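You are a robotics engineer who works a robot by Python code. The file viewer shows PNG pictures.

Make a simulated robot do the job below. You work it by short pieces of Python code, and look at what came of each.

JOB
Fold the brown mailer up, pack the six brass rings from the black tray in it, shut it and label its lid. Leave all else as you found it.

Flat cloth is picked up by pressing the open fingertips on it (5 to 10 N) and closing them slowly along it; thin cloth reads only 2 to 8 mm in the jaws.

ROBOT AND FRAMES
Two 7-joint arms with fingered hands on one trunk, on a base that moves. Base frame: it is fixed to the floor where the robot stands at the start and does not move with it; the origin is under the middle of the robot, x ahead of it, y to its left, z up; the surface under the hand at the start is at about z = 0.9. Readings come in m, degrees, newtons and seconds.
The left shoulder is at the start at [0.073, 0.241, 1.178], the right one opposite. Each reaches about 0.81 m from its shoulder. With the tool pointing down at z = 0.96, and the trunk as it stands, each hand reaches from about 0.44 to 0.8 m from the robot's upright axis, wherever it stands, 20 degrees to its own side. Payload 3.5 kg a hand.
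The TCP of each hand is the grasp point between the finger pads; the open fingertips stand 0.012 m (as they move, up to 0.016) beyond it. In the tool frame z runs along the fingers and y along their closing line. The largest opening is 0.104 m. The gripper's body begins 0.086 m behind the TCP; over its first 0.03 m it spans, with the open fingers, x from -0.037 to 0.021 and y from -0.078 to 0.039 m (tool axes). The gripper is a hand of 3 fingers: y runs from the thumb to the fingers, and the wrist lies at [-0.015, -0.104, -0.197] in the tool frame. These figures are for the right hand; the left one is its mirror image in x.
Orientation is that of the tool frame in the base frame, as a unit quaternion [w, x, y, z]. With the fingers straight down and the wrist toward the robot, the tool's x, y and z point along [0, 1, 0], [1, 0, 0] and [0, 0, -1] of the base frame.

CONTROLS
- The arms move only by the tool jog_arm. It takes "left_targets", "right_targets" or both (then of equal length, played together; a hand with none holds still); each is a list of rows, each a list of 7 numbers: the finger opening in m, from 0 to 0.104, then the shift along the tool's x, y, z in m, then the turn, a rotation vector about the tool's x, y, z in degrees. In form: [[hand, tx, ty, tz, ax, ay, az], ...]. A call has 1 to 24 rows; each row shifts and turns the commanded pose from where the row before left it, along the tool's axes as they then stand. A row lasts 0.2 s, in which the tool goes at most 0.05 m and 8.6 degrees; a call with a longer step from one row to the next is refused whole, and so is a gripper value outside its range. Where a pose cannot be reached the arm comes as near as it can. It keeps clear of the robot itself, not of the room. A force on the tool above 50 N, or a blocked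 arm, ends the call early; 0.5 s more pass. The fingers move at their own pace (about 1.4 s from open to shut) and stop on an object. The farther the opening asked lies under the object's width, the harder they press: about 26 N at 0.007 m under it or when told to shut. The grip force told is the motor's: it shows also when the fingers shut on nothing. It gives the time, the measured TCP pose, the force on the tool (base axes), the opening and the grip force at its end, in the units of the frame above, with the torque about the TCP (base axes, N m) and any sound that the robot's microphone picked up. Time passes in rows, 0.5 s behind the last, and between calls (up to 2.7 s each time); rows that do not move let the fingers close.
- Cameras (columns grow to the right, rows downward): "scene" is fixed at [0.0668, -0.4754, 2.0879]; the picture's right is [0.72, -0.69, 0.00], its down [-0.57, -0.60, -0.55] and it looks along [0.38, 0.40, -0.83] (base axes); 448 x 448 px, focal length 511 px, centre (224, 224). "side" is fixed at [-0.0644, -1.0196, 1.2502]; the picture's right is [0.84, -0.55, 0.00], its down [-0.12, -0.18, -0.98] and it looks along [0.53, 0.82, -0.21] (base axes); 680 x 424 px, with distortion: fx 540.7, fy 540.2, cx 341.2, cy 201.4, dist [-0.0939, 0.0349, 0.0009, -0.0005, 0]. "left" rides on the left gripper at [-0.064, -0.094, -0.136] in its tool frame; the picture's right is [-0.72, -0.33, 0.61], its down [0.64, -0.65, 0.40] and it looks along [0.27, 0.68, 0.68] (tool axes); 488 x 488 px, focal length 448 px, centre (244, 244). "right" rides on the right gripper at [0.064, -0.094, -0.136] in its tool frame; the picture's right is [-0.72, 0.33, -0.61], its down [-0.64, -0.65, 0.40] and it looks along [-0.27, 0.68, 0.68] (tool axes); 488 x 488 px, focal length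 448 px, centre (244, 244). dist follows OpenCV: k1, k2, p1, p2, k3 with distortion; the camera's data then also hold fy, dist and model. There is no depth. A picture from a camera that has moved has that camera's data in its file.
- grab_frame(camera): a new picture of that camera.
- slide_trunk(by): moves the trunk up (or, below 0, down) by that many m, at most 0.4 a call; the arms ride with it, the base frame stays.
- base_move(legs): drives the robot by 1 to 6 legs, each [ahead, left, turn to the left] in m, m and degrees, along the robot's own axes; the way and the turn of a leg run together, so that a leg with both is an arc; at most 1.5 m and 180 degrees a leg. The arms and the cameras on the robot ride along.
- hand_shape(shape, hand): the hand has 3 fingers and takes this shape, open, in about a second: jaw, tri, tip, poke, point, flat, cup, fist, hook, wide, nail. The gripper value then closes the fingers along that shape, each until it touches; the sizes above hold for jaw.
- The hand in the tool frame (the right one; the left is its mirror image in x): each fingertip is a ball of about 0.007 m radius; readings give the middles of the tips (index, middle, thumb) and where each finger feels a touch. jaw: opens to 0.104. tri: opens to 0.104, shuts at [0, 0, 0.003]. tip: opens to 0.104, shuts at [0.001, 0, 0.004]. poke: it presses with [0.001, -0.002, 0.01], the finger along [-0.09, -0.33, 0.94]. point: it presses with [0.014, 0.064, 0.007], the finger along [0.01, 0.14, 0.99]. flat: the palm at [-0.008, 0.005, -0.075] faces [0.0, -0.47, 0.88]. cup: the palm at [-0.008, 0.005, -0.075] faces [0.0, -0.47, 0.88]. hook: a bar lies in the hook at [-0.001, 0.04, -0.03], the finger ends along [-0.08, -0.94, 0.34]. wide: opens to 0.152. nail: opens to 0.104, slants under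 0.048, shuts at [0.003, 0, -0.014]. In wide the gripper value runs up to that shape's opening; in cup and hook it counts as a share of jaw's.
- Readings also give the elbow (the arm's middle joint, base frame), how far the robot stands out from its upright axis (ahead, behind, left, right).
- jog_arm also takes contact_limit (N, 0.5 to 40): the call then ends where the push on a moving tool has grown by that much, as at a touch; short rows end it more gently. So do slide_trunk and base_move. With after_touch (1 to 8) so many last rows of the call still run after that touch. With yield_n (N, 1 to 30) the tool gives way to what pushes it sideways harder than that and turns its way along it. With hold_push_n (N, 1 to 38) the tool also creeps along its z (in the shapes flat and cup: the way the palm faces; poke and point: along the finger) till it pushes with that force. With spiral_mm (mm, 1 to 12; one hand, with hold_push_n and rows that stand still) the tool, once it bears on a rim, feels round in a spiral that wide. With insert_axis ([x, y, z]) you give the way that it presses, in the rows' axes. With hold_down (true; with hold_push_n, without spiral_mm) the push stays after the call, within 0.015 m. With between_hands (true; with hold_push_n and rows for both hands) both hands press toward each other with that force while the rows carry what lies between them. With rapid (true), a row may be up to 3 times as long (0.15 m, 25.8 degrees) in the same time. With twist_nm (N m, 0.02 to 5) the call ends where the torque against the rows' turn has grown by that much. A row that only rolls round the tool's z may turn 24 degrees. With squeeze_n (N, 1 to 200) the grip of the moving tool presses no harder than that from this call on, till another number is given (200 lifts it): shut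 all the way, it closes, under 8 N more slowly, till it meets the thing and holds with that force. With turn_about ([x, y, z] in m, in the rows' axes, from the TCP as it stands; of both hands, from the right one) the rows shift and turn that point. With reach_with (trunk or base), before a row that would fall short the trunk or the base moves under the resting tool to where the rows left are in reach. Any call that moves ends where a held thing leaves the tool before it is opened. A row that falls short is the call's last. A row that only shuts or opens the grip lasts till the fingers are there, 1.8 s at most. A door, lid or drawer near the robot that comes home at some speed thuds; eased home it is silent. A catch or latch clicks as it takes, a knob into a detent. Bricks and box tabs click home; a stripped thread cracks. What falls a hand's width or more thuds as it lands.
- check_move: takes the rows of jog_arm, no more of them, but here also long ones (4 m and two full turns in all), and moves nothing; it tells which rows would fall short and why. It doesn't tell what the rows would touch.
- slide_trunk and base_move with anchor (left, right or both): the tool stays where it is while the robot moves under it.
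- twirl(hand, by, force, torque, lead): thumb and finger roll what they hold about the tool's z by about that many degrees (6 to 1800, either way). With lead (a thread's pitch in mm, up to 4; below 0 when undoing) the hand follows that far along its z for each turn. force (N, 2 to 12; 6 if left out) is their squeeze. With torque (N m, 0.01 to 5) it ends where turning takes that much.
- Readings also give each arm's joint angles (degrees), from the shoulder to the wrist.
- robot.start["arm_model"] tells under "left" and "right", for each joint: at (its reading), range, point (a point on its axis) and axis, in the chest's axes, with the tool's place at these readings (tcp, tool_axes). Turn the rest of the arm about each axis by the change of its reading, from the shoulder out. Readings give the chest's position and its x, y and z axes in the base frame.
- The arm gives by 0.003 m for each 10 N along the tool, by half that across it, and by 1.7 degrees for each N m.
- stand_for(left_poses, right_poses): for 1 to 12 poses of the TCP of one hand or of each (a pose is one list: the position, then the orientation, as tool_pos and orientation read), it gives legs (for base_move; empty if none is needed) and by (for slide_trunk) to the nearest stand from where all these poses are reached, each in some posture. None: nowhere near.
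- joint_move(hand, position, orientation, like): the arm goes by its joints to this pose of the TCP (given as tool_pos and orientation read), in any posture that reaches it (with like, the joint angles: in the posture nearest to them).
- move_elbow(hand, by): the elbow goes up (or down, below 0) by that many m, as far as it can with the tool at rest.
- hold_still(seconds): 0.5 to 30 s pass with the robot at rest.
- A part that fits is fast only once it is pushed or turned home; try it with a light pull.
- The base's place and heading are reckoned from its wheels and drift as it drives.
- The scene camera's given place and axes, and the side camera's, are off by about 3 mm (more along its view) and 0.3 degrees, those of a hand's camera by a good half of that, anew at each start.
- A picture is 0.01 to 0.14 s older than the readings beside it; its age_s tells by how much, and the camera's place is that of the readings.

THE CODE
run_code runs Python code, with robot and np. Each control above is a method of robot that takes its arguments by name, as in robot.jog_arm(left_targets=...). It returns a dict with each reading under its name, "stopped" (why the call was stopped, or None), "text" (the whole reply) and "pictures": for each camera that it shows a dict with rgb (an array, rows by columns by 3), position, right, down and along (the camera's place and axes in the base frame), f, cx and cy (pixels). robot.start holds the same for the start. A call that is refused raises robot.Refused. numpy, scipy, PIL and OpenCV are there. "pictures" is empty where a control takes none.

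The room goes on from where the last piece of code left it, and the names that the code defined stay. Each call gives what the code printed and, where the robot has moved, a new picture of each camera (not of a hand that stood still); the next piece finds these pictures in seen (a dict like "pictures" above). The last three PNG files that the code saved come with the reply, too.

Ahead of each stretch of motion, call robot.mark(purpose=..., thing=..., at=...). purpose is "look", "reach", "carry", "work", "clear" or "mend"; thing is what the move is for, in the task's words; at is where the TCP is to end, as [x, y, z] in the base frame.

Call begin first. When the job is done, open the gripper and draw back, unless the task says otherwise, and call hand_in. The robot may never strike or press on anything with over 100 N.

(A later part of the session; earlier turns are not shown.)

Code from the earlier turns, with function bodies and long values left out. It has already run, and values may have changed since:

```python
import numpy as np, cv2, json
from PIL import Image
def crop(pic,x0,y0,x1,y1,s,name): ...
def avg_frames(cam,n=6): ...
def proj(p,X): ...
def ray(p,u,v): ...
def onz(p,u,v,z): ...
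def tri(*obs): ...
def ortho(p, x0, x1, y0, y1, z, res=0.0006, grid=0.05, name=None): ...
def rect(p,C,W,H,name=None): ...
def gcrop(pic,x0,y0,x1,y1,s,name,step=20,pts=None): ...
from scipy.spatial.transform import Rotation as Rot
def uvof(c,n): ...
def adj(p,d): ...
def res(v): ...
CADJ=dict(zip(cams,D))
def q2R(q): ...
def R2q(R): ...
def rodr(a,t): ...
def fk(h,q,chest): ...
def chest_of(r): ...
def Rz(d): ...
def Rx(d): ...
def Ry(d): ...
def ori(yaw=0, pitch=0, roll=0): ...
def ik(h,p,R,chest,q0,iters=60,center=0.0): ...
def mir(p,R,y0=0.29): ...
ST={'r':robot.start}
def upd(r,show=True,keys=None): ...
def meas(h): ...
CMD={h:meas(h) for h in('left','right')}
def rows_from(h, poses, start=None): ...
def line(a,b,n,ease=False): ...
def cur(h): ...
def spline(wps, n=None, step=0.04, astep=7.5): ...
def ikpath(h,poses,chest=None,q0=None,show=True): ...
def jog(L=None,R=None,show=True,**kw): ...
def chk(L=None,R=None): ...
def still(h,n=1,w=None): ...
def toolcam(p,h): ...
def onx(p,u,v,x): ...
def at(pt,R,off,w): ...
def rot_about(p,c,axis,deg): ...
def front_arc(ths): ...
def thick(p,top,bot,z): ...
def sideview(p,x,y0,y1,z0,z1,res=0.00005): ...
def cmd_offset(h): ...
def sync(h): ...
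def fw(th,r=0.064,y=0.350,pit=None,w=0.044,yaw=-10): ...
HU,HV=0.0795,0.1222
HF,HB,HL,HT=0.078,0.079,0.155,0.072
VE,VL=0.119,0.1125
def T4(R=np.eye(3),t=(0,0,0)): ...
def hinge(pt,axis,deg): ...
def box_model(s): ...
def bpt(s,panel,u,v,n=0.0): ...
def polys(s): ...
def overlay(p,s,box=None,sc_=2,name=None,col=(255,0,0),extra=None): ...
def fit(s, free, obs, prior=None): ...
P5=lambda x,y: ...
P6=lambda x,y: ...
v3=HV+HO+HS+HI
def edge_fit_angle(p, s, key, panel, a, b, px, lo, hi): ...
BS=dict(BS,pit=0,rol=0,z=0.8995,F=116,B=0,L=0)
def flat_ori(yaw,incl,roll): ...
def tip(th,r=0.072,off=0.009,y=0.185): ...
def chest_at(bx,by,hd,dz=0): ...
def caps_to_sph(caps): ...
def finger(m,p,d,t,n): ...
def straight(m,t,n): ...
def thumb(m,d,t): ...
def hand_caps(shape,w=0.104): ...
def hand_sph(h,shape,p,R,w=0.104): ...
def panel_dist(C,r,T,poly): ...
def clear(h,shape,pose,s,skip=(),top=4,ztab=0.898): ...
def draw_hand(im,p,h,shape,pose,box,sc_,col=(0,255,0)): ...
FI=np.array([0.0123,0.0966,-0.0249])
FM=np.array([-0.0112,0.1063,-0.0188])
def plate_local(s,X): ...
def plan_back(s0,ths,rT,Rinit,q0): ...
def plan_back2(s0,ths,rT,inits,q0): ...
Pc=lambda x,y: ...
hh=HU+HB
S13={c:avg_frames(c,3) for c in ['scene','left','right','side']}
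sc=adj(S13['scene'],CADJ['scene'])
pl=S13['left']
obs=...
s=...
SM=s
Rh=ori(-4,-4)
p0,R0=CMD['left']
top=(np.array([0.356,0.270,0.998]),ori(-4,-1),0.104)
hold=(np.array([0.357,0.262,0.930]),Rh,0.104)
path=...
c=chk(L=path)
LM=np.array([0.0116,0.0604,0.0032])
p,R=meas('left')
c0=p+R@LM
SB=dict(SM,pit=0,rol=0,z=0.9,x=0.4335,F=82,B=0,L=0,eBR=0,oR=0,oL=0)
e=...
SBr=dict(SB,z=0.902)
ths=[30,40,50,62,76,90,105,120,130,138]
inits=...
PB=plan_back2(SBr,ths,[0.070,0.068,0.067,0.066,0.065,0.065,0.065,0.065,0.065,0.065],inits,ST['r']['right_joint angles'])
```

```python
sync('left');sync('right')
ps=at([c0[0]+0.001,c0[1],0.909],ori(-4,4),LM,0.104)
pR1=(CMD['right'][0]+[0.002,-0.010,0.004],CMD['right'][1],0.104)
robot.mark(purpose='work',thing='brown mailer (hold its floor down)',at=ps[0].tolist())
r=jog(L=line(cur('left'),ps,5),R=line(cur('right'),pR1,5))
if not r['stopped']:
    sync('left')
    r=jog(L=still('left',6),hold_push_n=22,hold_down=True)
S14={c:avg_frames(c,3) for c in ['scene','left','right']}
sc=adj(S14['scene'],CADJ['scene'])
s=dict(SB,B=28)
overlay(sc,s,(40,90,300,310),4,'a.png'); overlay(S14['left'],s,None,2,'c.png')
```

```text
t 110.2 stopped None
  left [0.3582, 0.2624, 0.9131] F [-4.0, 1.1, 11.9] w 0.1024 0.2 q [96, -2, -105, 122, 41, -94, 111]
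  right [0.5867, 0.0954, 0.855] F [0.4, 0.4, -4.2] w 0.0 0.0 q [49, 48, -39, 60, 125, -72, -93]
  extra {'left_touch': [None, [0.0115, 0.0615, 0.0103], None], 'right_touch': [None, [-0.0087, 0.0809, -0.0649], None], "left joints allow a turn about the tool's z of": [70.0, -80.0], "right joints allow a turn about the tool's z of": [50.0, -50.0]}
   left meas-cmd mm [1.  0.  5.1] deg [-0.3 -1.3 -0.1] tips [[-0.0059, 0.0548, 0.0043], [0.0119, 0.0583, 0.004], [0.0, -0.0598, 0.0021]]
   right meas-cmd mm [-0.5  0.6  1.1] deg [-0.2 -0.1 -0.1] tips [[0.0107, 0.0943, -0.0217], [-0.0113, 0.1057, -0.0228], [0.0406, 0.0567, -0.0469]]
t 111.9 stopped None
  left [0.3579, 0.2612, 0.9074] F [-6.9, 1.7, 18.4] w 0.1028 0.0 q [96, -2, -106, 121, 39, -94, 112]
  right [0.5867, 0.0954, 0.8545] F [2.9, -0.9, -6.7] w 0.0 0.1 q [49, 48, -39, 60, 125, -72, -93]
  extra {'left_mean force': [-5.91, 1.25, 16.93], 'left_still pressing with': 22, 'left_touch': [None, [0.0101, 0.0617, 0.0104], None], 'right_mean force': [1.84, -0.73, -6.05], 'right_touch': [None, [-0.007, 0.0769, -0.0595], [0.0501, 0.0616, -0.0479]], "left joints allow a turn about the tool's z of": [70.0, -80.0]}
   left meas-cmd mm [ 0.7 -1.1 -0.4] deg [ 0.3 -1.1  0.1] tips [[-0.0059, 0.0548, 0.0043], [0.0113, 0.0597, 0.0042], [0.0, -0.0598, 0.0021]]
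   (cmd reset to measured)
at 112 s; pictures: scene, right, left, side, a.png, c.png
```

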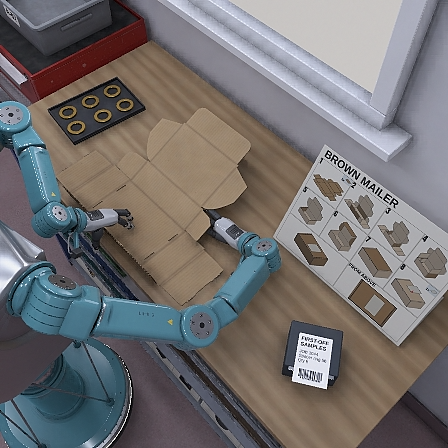

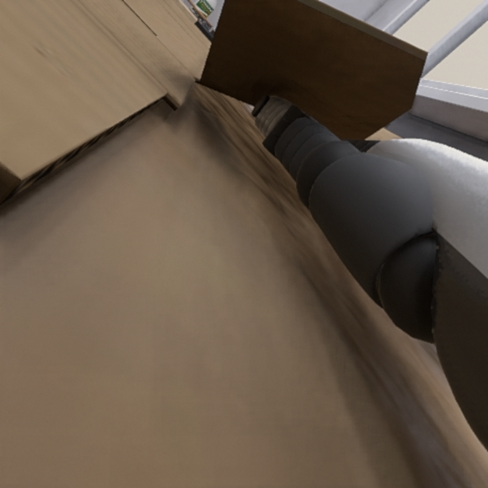

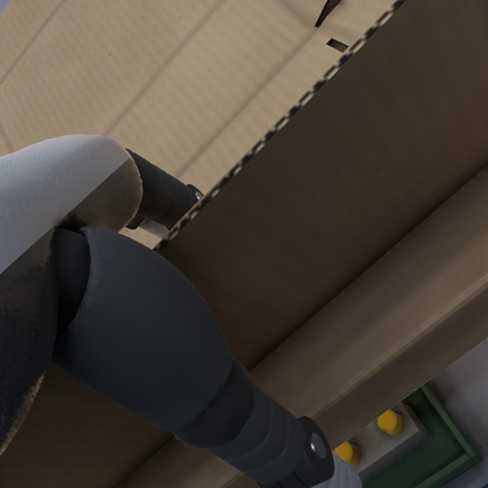

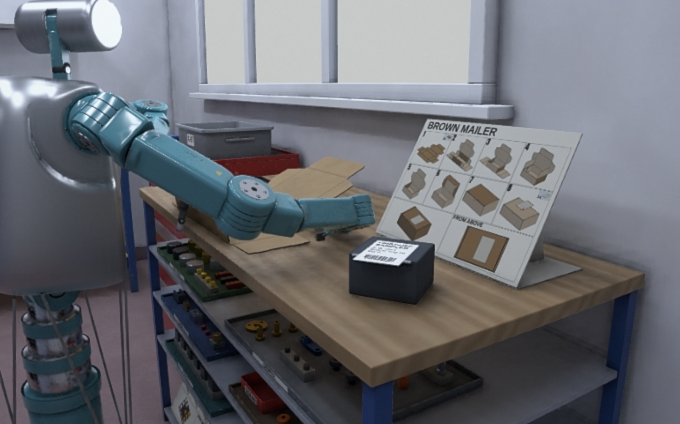

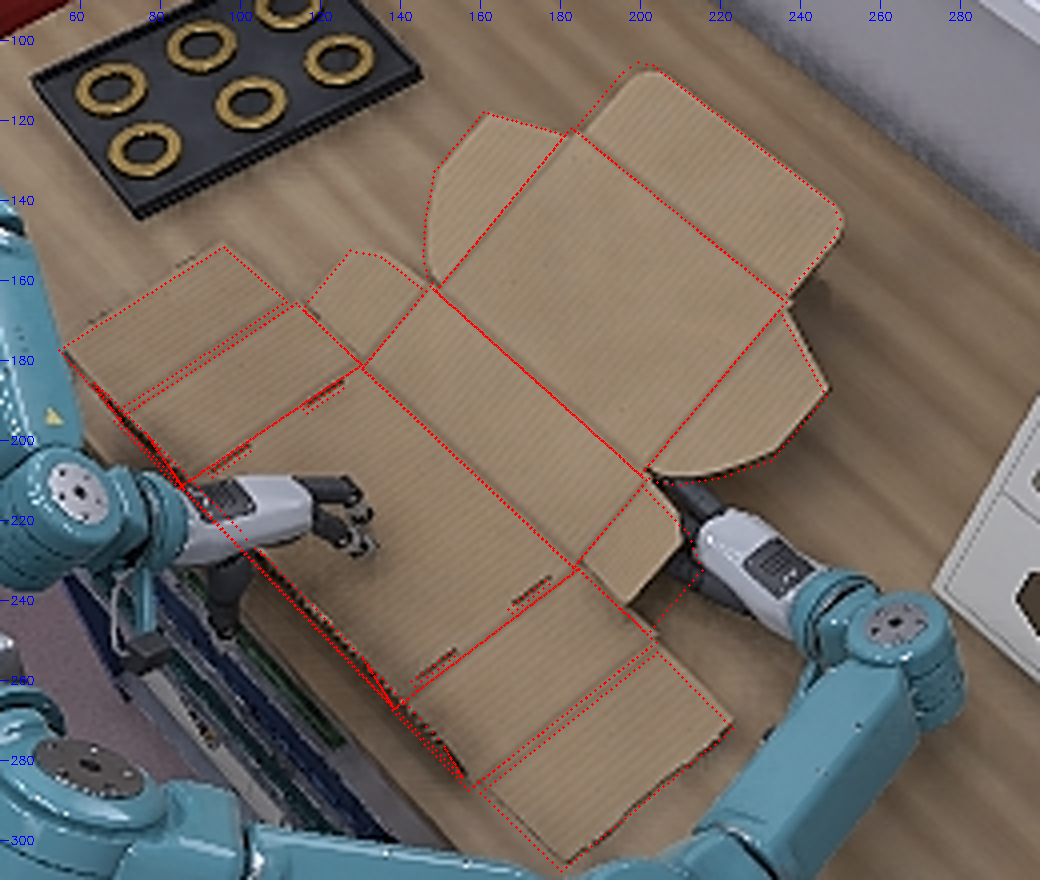

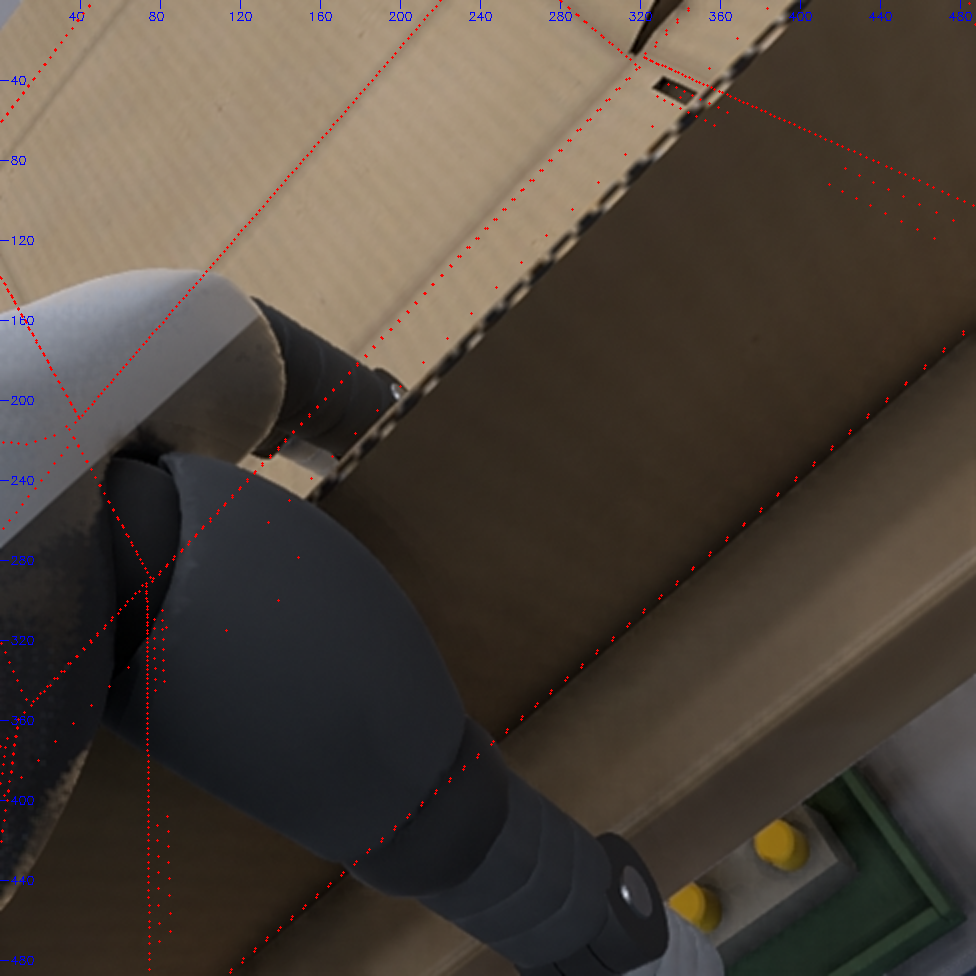

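```python
def need_flex(pose,s,key):
    C,r,n=hand_sph('right','flat',*pose)
    for a in range(0,80,2):
        M=box_model(dict(s,**{key:a})); d,z,ins=panel_dist(C,r,*M[key]); d=np.where(ins&(z>0)&(z<0.02),-z-r,d)
        if d.min()>-0.001: return a
    return 99
sync('right'); p,R=meas('right')
print('now',plate_local(dict(SBr,B=28),p+R@FI),need_flex((p,R,0.104),dict(SBr,B=28),'eBR'),need_flex((p,R,0.104),dict(SBr,B=28),'dR'))
def bw(th,rt,R,v=-0.099,n=-0.0095):
    Tb=box_model(dict(SBr,B=th))['B'][0]; return at((Tb@np.array([HU+rt,v,n,1]))[:3],R,FI,0.104)
keyth=[32,38,45,53,62]
keyp=[bw(32,0.071,flat_ori(87,12,11),n=-0.013),bw(38,0.070,flat_ori(88,13,19),n=-0.012),bw(45,0.069,flat_ori(90,13.5,27),n=-0.011),bw(53,0.068,flat_ori(93,14,35),n=-0.010)]
pathB=keyp+[PB[3]]+line(PB[3],PB[4],2)+line(PB[4],PB[5],2)
thB=keyth+[69,76,83,90]
o=ikpath('right',pathB,show=False)
prev=cur('right')
for th,ps,oo in zip(thB,pathB,o):
    s=dict(SBr,B=th); e=need_flex(ps,s,'eBR'); d=need_flex(ps,s,'dR')
    print(th,'ear',e,'dust',d,clear('right','flat',ps,dict(s,eBR=e,dR=d),skip=('eBR','dR'),top=3),'m',round(oo[2]),np.round(oo[0]).astype(int),'step',np.round(np.linalg.norm(ps[0]-prev[0]),3),np.round(np.degrees(Rot.from_matrix(prev[1].T@ps[1]).magnitude()),1)); prev=ps
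```

```text
now [ 0.0658 -0.0958 -0.0107] 99 4
32 ear 99 dust 6 [(-2, 'B', 'i2'), (1, 'L', 'i2'), (12, 'table', 'cam')] m 37 [ 47  43 -26  58 114 -78 -97] step 0.018 8.3
38 ear 99 dust 8 [(-3, 'B', 'i2'), (1, 'L', 'i2'), (17, 'table', 'cam')] m 36 [  46   42  -20   62  108  -79 -102] step 0.015 8.3
45 ear 99 dust 8 [(-4, 'B', 'i2'), (0, 'L', 'i2'), (21, 'table', 'cam')] m 34 [  46   41  -17   63  106  -81 -108] step 0.015 8.7
53 ear 99 dust 6 [(-3, 'B', 'i2'), (0, 'L', 'i2'), (26, 'table', 'cam')] m 32 [  47   40  -16   64  105  -83 -115] step 0.016 9.2
62 ear 0 dust 0 [(0, 'B', 'i2'), (3, 'L', 'i2'), (20, 'table', 'cam')] m 26 [  50   37  -15   58  107  -89 -130] step 0.02 13.8
69 ear 0 dust 0 [(-1, 'B', 'i2'), (3, 'L', 'i2'), (33, 'table', 'cam')] m 29 [  47   39  -14   66  106  -86 -129] step 0.013 5.2
76 ear 0 dust 0 [(0, 'B', 'i2'), (3, 'L', 'i2'), (41, 'oR', 'th3')] m 31 [  44   41  -12   74  105  -84 -129] step 0.013 5.2
83 ear 0 dust 0 [(0, 'B', 'i2'), (3, 'L', 'i2'), (42, 'oR', 'th3')] m 34 [  41   42  -10   80  104  -81 -130] step 0.012 4.5
90 ear 0 dust 0 [(0, 'B', 'i2'), (3, 'L', 'i2'), (43, 'oR', 'th3')] m 36 [  38   44   -8   85  103  -79 -130] step 0.012 4.5
at 112 s; pictures: scene, side
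```

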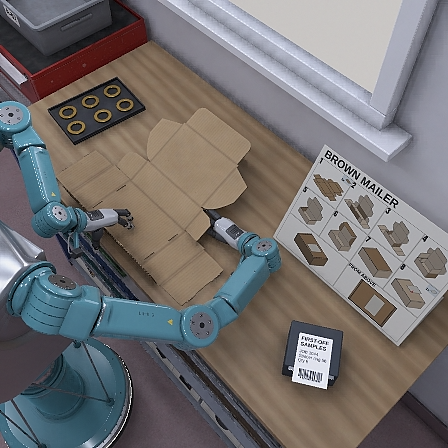

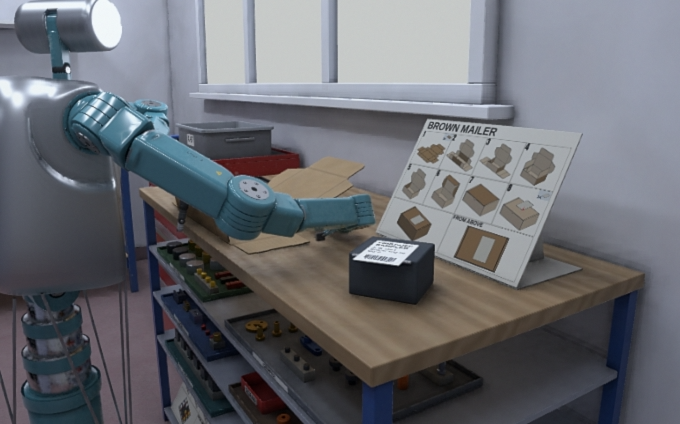

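```python
def thumb_flex(pose,s):
    C,r,n=hand_sph('right','flat',*pose); k=np.char.startswith(n,'th')
    for a in range(0,80,2):
        d,z,ins=panel_dist(C[k],r[k],*box_model(dict(s,eBR=a))['eBR']); d=np.where(ins&(z>0)&(z<0.03),-z-r[k],d)
        if d.min()>0: return a
def subdiv(h,poses,step=0.045,astep=8.0,start=None):
    out=[];prev=start or cur(h)
    for ps in poses:
        n=int(np.ceil(max(np.linalg.norm(ps[0]-prev[0])/step,np.degrees(Rot.from_matrix(prev[1].T@ps[1]).magnitude())/astep,1e-6)))
        out+=line(prev,ps,n); prev=ps
    return out
print('now',thumb_flex((p,R,0.104),dict(SBr,B=28)))
keyth=[29,32,37,44,53]
keyp=[bw(29,0.071,flat_ori(87,12,10.5),n=-0.014),bw(32,0.071,flat_ori(88,13,18),n=-0.014),bw(37,0.070,flat_ori(89.5,13.5,25.5),n=-0.014),bw(44,0.069,flat_ori(91.5,13.5,33),n=-0.013),bw(53,0.068,flat_ori(95,14,40),n=-0.011)]
for th,ps in zip(keyth,keyp): print(th,thumb_flex(ps,dict(SBr,B=th)),clear('right','flat',ps,dict(SBr,B=th),skip=('eBR','dR'),top=3))
pathB=subdiv('right',keyp+[PB[3]]+line(PB[3],PB[4],2)+line(PB[4],PB[5],2),astep=8.4)
c=chk(R=pathB); print(len(pathB))
if 'every row' in c['text']:
    robot.mark(purpose='work',thing='rear wall of the brown mailer (fold up)',at=PB[-1][0].tolist())
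    r=jog(R=pathB+pathB[-1:]*3)
    S15={c:avg_frames(c,3) for c in ['scene','left','right']}
    sc=adj(S15['scene'],CADJ['scene']); s=dict(SB,B=88)
    overlay(sc,s,(30,70,290,310),4,'a.png'); overlay(S15['left'],s,None,2,'b.png'); overlay(S15['right'],dict(s,z=0.902),None,2,'c.png')
```

```text
now 34
29 16 [(-1, 'B', 'i2'), (2, 'L', 'i2'), (8, 'table', 'cam')]
32 12 [(-2, 'B', 'i2'), (2, 'L', 'i2'), (9, 'table', 'cam')]
37 6 [(-1, 'B', 'i2'), (2, 'L', 'i2'), (12, 'table', 'cam')]
44 4 [(-1, 'B', 'i2'), (2, 'L', 'i2'), (15, 'table', 'cam')]
53 2 [(-2, 'B', 'i2'), (1, 'L', 'i2'), (24, 'table', 'cam')]
every row is in reach
11
t 115.2 stopped None
  left [0.3604, 0.2618, 0.9062] F [-6.1, 2.2, 21.6] w 0.1034 0.1 q [96, -2, -106, 121, 38, -94, 112]
  right [0.6037, 0.11, 0.9633] F [3.2, -1.3, -0.5] w 0.0957 0.1 q [45, 57, -30, 86, 120, -66, -136]
  extra {'left_mean force': [-5.26, 2.5, 21.07], 'left_still pressing with': 22, 'left_touch': [None, [0.0095, 0.0629, 0.0117], None], 'right_mean force': [2.39, -0.4, -0.11], 'right_touch': [[0.0143, 0.0857, -0.0393], None, None], "right joints allow a turn about the tool's z of": [150.0, -190.0]}
   right meas-cmd mm [-0.5 -0.1  0.3] deg [ 0.3  0.  -0. ] tips [[0.0114, 0.0937, -0.0216], [-0.0096, 0.1069, -0.02], [0.0413, 0.0575, -0.0473]]
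at 115 s; pictures: scene, right, side, a.png, b.png, c.png
```

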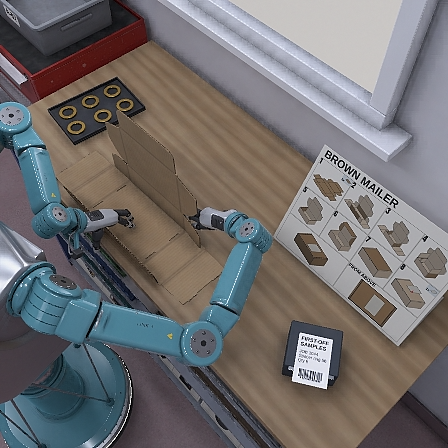

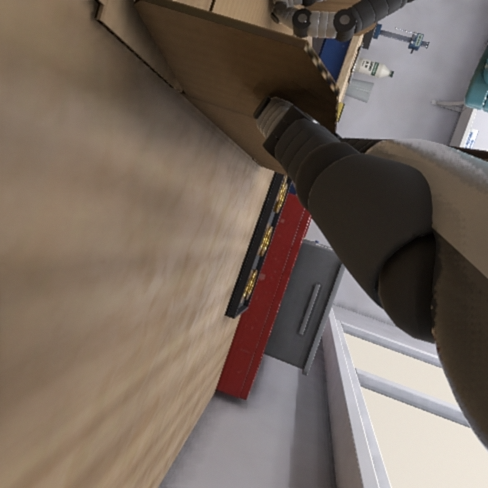

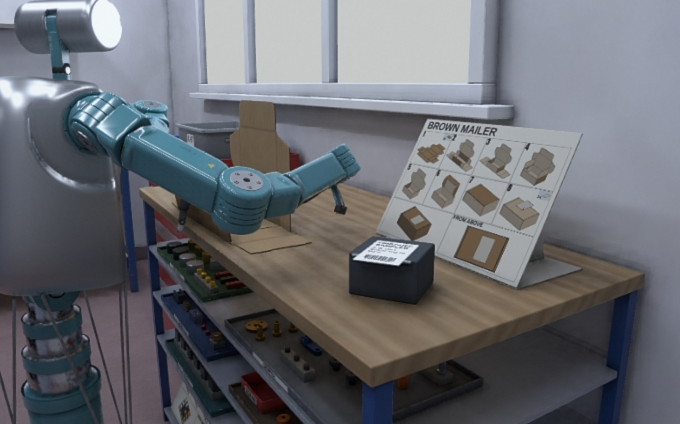

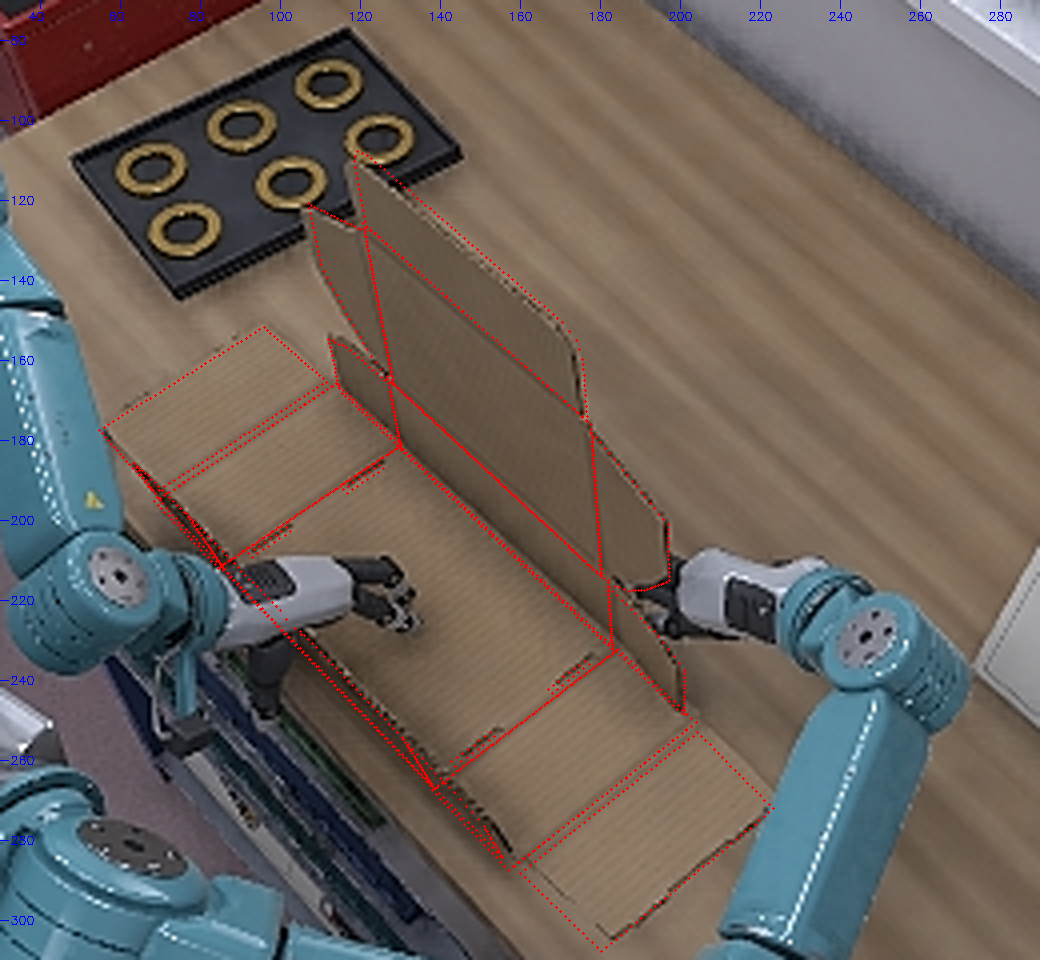

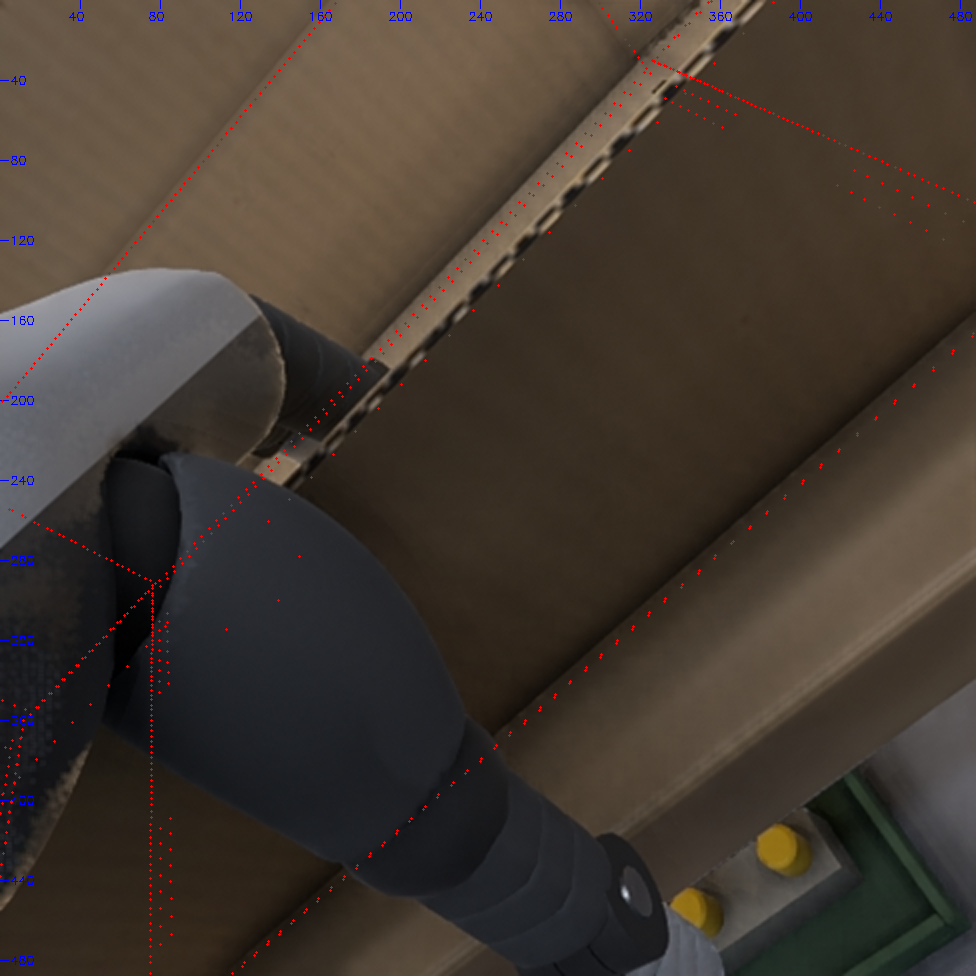

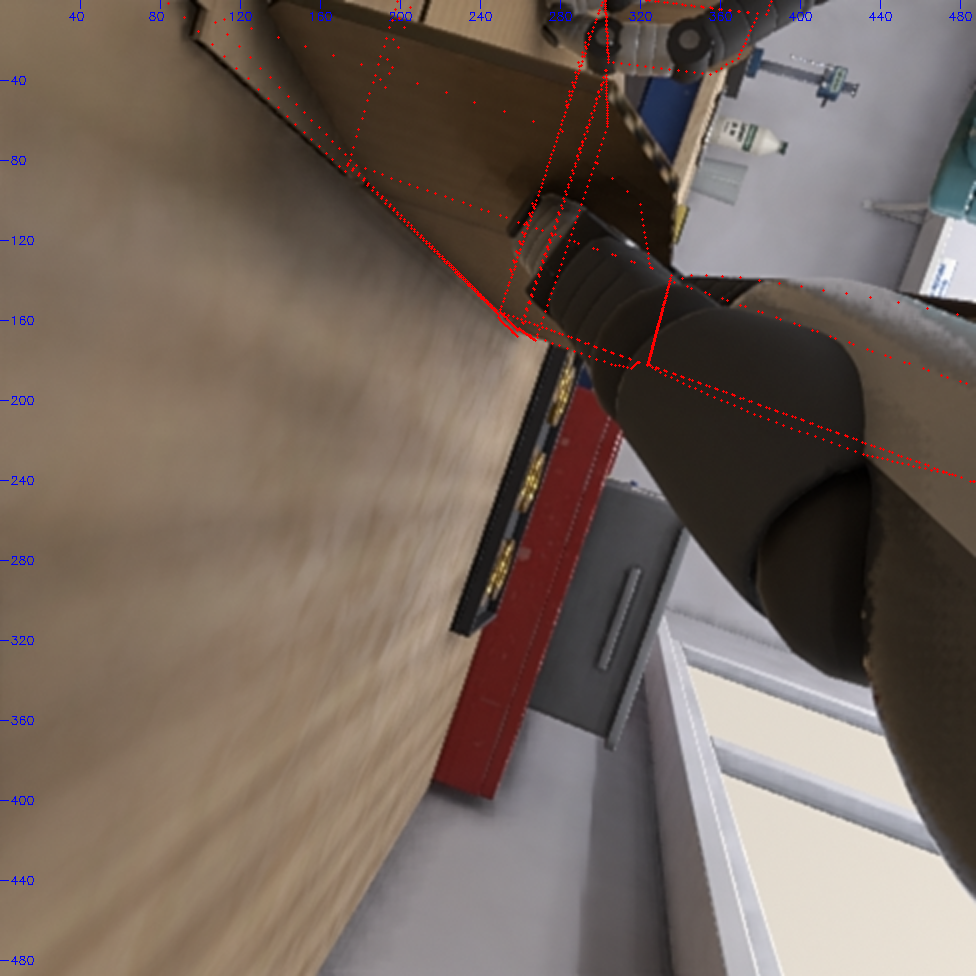

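```python
import inspect
print(SB); print(SBr)
S=dict(SB); S['B']=89
sc=adj(avg_frames('scene',4),CADJ['scene']); sd=adj(avg_frames('side',4),CADJ['side'])
overlay(sc,S,(60,60,300,300),4,'a.png'); overlay(sd,S,(150,130,400,340),4,'b.png')
pl=avg_frames('left',2); pr=avg_frames('right',2)
Image.fromarray(np.hstack([pl['rgb'],pr['rgb']]).astype(np.uint8)).save('c.png')
for p in PB: print(np.round(p[0],4))
```

```text
{'x': 0.4335, 'y': 0.2656519392228827, 'z': 0.9, 'yaw': -0.4101959759508834, 'pit': 0, 'rol': 0, 'F': 82, 'B': 0, 'L': 0, 'T': 0, 'eFL': 0, 'eFR': 0, 'eBL': 0, 'eBR': 0, 'dL': 0, 'dR': 0, 'oL': 0, 'oR': 0, 'iL': 0, 'iR': 0}
{'x': 0.4335, 'y': 0.2656519392228827, 'z': 0.902, 'yaw': -0.4101959759508834, 'pit': 0, 'rol': 0, 'F': 82, 'B': 0, 'L': 0, 'T': 0, 'eFL': 0, 'eFR': 0, 'eBL': 0, 'eBR': 0, 'dL': 0, 'dR': 0, 'oL': 0, 'oR': 0, 'iL': 0, 'iR': 0}
[0.6167 0.0974 0.8624]
[0.6264 0.1033 0.8805]
[0.6317 0.1079 0.9013]
[0.6277 0.1105 0.9207]
[0.6179 0.1098 0.9444]
[0.6042 0.1101 0.963 ]
[0.5895 0.1145 0.974 ]
[0.5744 0.1195 0.9785]
[0.565  0.1233 0.9785]
[0.5573 0.125  0.9772]
at 115 s; pictures: a.png, b.png, c.png
```

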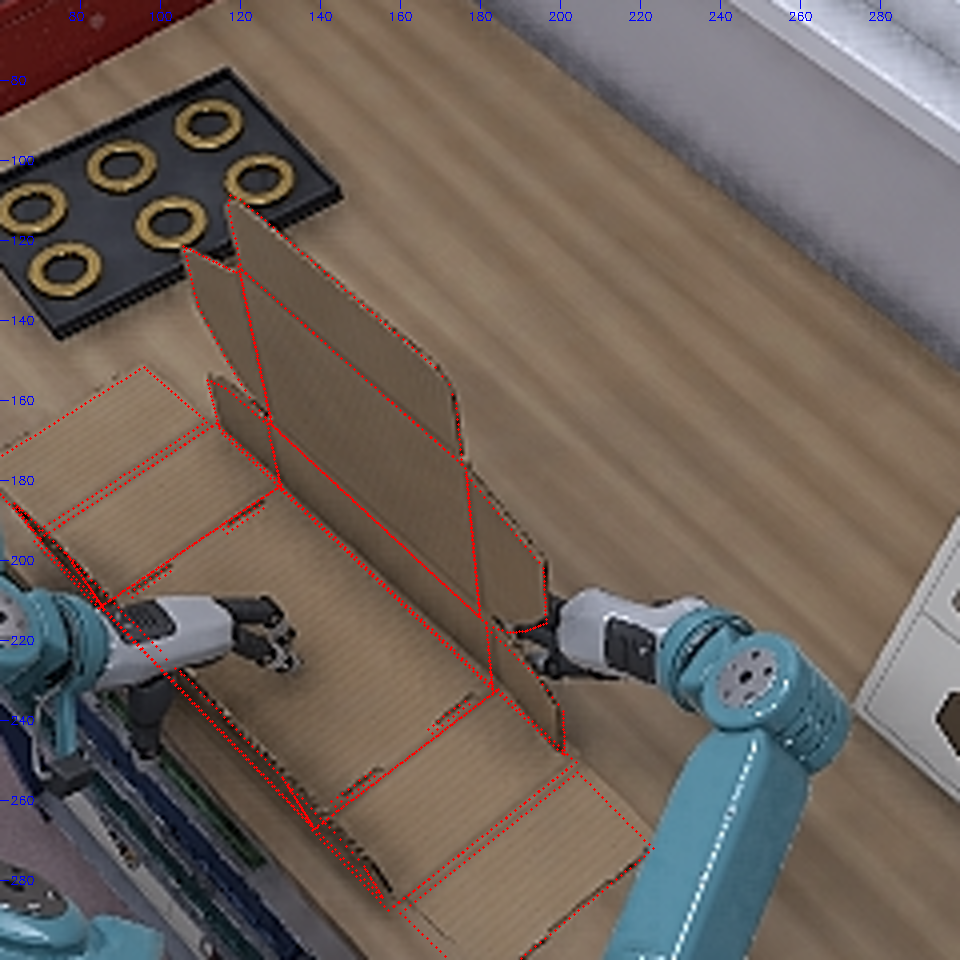

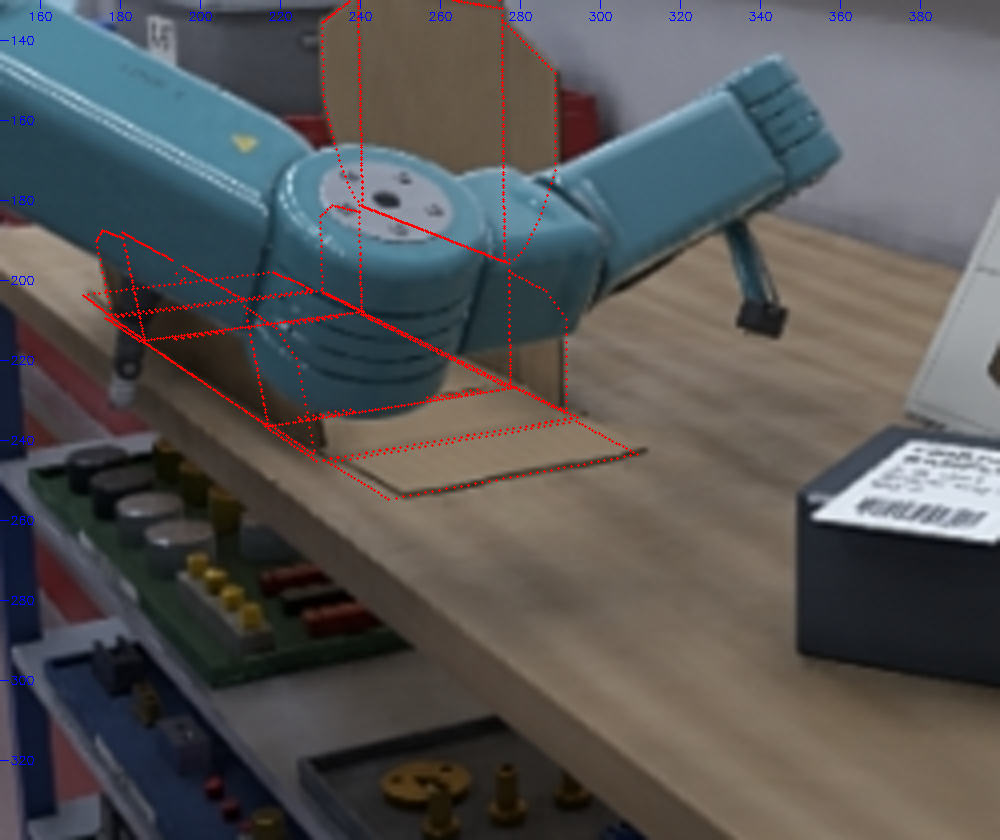

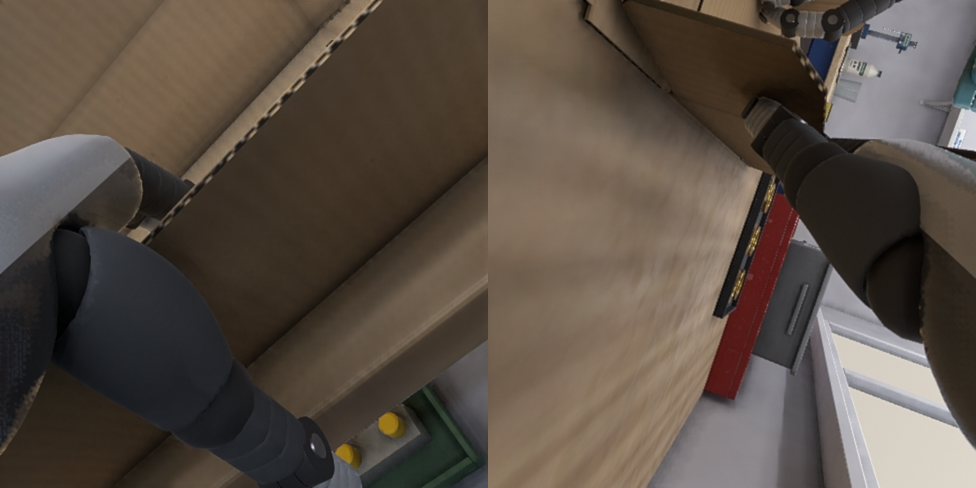

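```python
S2=dict(SBr); S2['B']=89
overlay(pr,S2,(40,0,400,260),3,'a.png')
for th,p in zip([90,105,120,130,138],PB[5:]):
    s=dict(SBr,B=th); print(th,clear('right','flat',p,s,top=4), clear('left','jaw',(meas('left')[0],meas('left')[1],0.104),dict(SB,B=th),skip=('floor','F')))
print(ST['r']['text'])
```

```text
90 [(-1, 'eBR', 'th3'), (0, 'B', 'i2'), (3, 'L', 'i2'), (3, 'dR', 'i1')] [(-11, 'table', 'th3'), (81, 'B', 'm2'), (88, 'L', 'm1'), (97, 'eFL', 'palm')]
105 [(0, 'B', 'i3'), (0, 'eBR', 'th3'), (4, 'L', 'i2'), (5, 'dR', 'i2')] [(-11, 'table', 'th3'), (68, 'B', 'm1'), (68, 'L', 'm1'), (97, 'eFL', 'palm')]
120 [(0, 'B', 'i3'), (1, 'eBR', 'th3'), (6, 'L', 'i2'), (7, 'dR', 'i2')] [(-11, 'table', 'th3'), (45, 'L', 'm1'), (47, 'B', 'm1'), (89, 'T', 'j6')]
130 [(0, 'B', 'i3'), (1, 'eBR', 'th3'), (8, 'L', 'i2'), (8, 'dR', 'i2')] [(-11, 'table', 'th3'), (28, 'L', 'm1'), (35, 'B', 'm1'), (36, 'T', 'j6')]
138 [(0, 'B', 'i3'), (0, 'eBR', 'th3'), (8, 'L', 'i3'), (9, 'dR', 'i2')] [(-11, 'table', 'th3'), (-4, 'T', 'j6'), (5, 'L', 'm1'), (26, 'B', 'm1')]
time_s: 115.2
left_tool_pos: [0.3604, 0.2618, 0.9062]
left_orientation: [0.044, 0.728, 0.683, 0.042]
left_wrist_force: [-6.1, 2.2, 21.6]
left_mean force: [-5.26, 2.5, 21.07]
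left_still pressing with: 22
left_torque: [0.18, -1.38, 0.22]
left_gripper_width: 0.1034
left_finger_force: 0.1
left_shape: jaw
left_fingertips: [[-0.006, 0.0576, 0.0028], [0.0102, 0.0598, 0.0038], [0.0, -0.0598, 0.0021]]
left_touch: [-, [0.0095, 0.0629, 0.0117], -]
left_joint angles: [95.6, -2.2, -106.3, 121.3, 37.9, -94.2, 112.3]
left_elbow: [0.3169, 0.5449, 1.1537]
right_tool_pos: [0.6037, 0.11, 0.9633]
right_orientation: [0.455, -0.3, 0.822, 0.168]
right_wrist_force: [3.2, -1.3, -0.5]
right_mean force: [2.39, -0.4, -0.11]
right_torque: [0.0, 0.02, -0.05]
right_gripper_width: 0.0957
right_finger_force: 0.1
right_shape: flat
right_fingertips: [[0.0114, 0.0937, -0.0216], [-0.0096, 0.1069, -0.02], [0.0413, 0.0575, -0.0473]]
right_touch: [[0.0143, 0.0857, -0.0393], -, -]
right_joint angles: [45.2, 56.9, -29.6, 85.6, 120.3, -65.8, -136.0]
right_elbow: [0.2891, -0.1602, 1.0518]
right joints allow a turn about the tool's z of: [150.0, -190.0]
trunk travel left (down, up): [-0.275, 0.479]
robot x, y, heading: [-0.0084, 0.2706, 12.0]
stands out: [0.54, 0.24, 0.298, 0.556]
chest position: [0.0435, 0.2816, 1.181]
chest axes: [[0.9673, 0.2065, -0.1475], [-0.2088, 0.9779, -0.0005], [0.1441, 0.0313, 0.9891]]
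at 115 s; pictures: a.png
```

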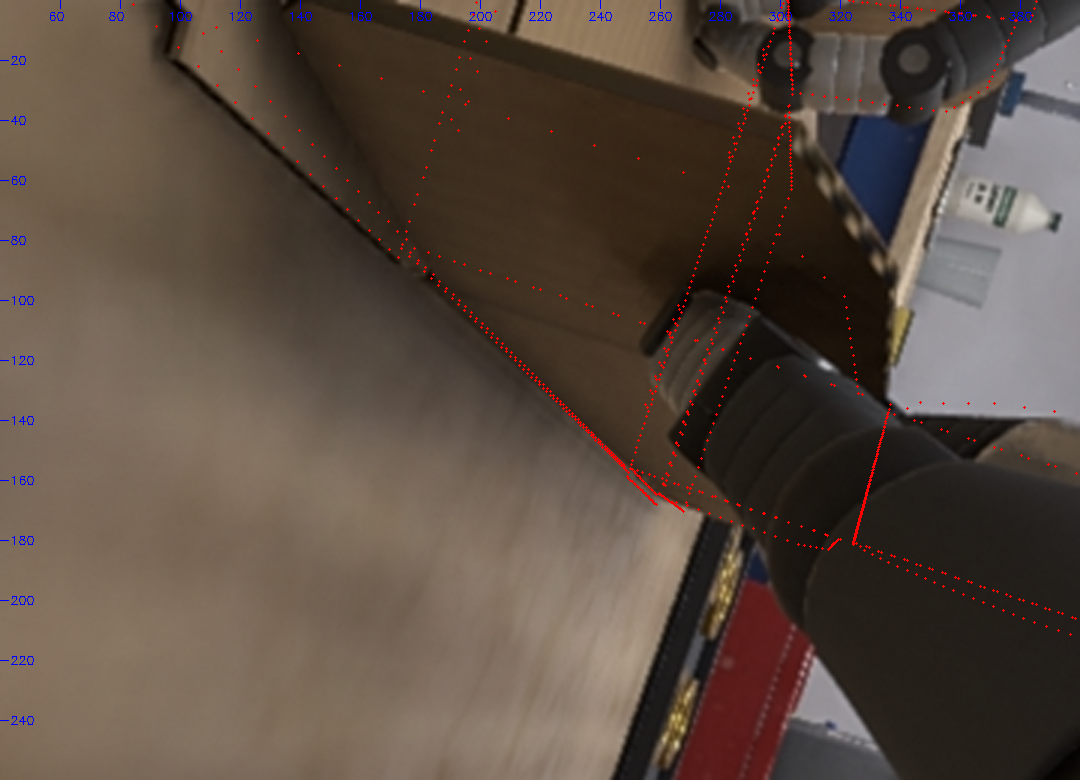

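```python
robot.mark(purpose='work',thing='mailer rear wall',at=[float(x) for x in PB[8][0]])
P=subdiv('right',PB[6:9],step=0.012,astep=5)
print(len(P))
r=jog(R=P+[P[-1]]*2)
print(r['right_touch'],r['left_touch'],r['right_mean force'],r['left_mean force'])
S=dict(SB,B=128)
sc=adj(avg_frames('scene',3),CADJ['scene']); sd=adj(avg_frames('side',3),CADJ['side'])
overlay(sc,S,(60,60,300,300),4,'a.png'); overlay(sd,S,(100,60,380,320),4,'b.png')
```

```text
5
t 117.1 stopped None
  left [0.3605, 0.2615, 0.9061] F [-4.8, 1.7, 21.5] w 0.1034 0.1 q [96, -2, -106, 121, 38, -94, 112]
  right [0.566, 0.1229, 0.9821] F [5.1, -0.2, 0.9] w 0.0957 0.0 q [34, 61, -22, 98, 122, -61, -152]
  extra {'left_mean force': [-4.53, 1.59, 20.78], 'left_still pressing with': 22, 'left_touch': [None, [0.0102, 0.0614, 0.0115], None], 'right_mean force': [4.89, -0.46, 1.64], 'right_touch': [[0.0157, 0.1028, -0.023], None, [0.0487, 0.0629, -0.0474]], "right joints allow a turn about the tool's z of": [180.0, -190.0]}
   right meas-cmd mm [ 1.  -0.4  3.6] deg [ 0.5 -0.2 -0.1] tips [[0.0119, 0.0962, -0.0249], [-0.0113, 0.104, -0.0161], [0.0398, 0.0567, -0.0478]]
[[0.0157, 0.1028, -0.023], None, [0.0487, 0.0629, -0.0474]] [None, [0.0102, 0.0614, 0.0115], None] [4.89, -0.46, 1.64] [-4.53, 1.59, 20.78]
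at 117 s; pictures: scene, right, side, a.png, b.png
```

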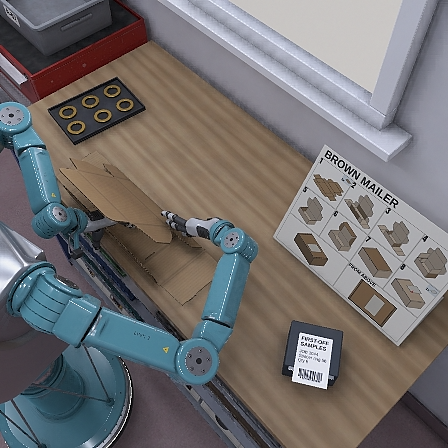

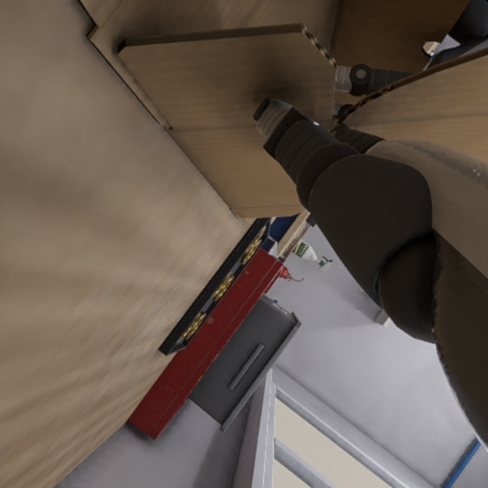

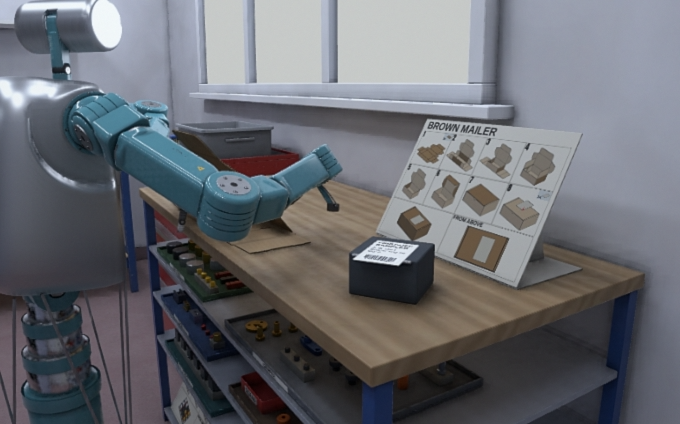

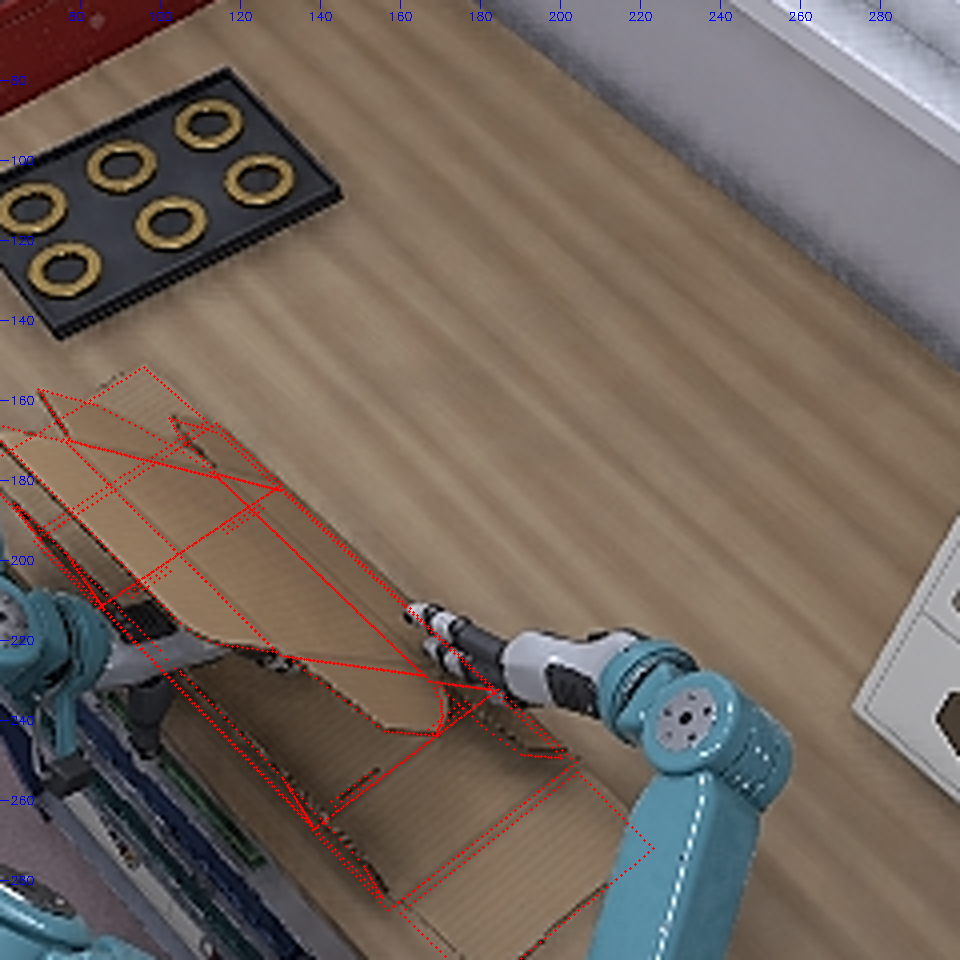

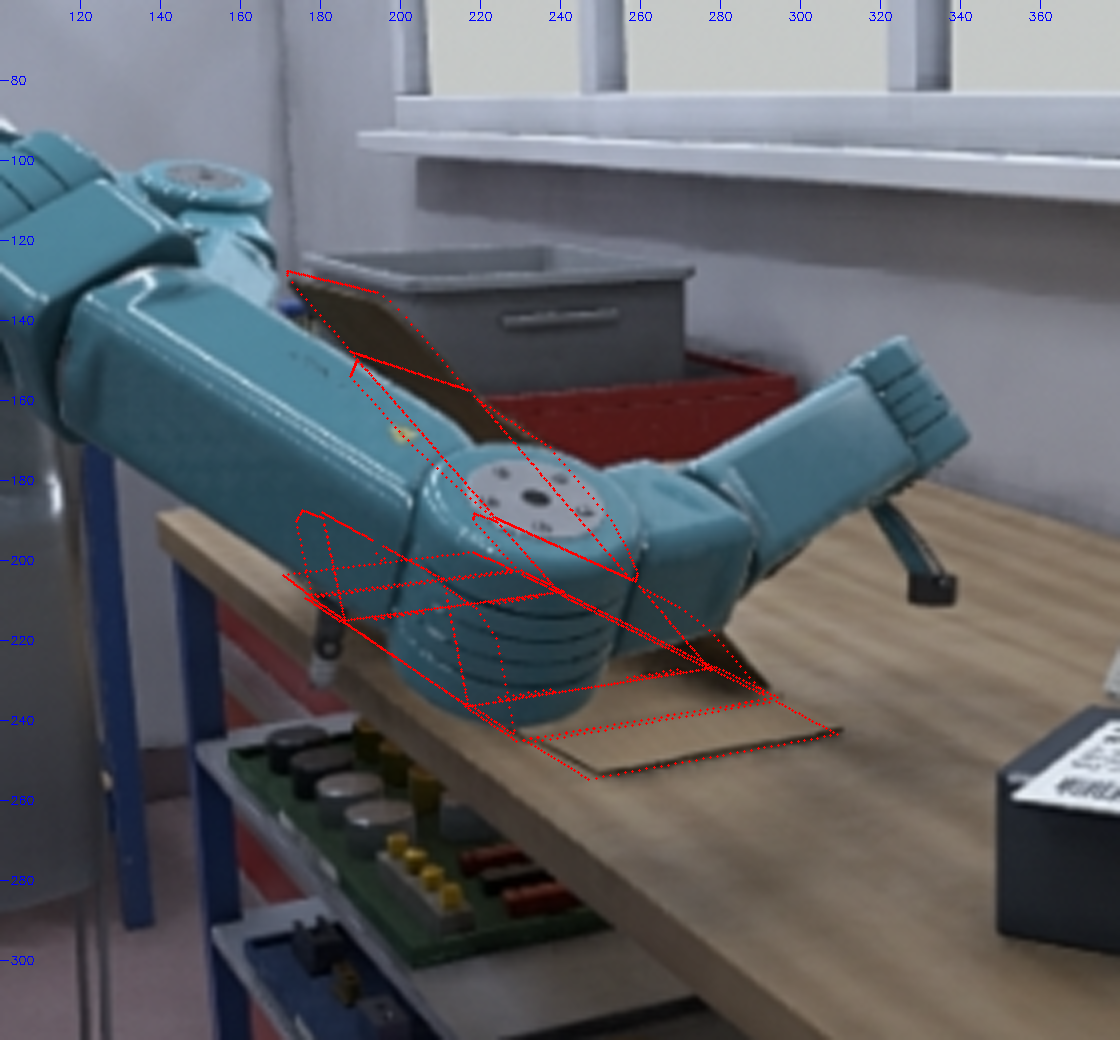

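```python
pr=avg_frames('right',2)
S2=dict(SBr,B=128.5)
overlay(pr,S2,(40,0,400,260),3,'a.png')
# rotate the present commanded pose about the rear crease
def about(pose,pt,axis,deg):
    Q=rodr(np.array(axis,float)/np.linalg.norm(axis),np.radians(deg)); return (np.array(pt)+Q@(pose[0]-np.array(pt)),Q@pose[1],pose[2])
Tb=box_model(S2)['B'][0]; c0=bpt(S2,'B',HU,0); ax=bpt(S2,'B',HU,0.1)-c0
p,R=meas('right'); print('idx now',plate_local(S2,p+R@FI),'thumb',plate_local(S2,p+R@np.array([0.041,0.056,-0.047])))
rad=Tb[:3,0]
c=cur('right'); tip=c[0]+c[1]@FI
for a in (-5,5):
    q=about(c,tip,rad,a); print(a,plate_local(S2,q[0]+q[1]@np.array([0.041,0.056,-0.047])),plate_local(S2,q[0]+q[1]@FM))
print(plate_local(dict(SBr,B=138),PB[9][0]+PB[9][1]@FI),plate_local(dict(SBr,B=130),PB[8][0]+PB[8][1]@FI))
```

```text
idx now [ 0.0673 -0.099  -0.0099] thumb [ 0.0514 -0.151  -0.0124]
-5 [ 0.0495 -0.1511 -0.0049] [ 0.0794 -0.0806 -0.0187]
5 [ 0.0495 -0.1506 -0.014 ] [ 0.0794 -0.0788 -0.0153]
[ 0.065  -0.099  -0.0085] [ 0.065  -0.099  -0.0085]
at 117 s; pictures: a.png
```

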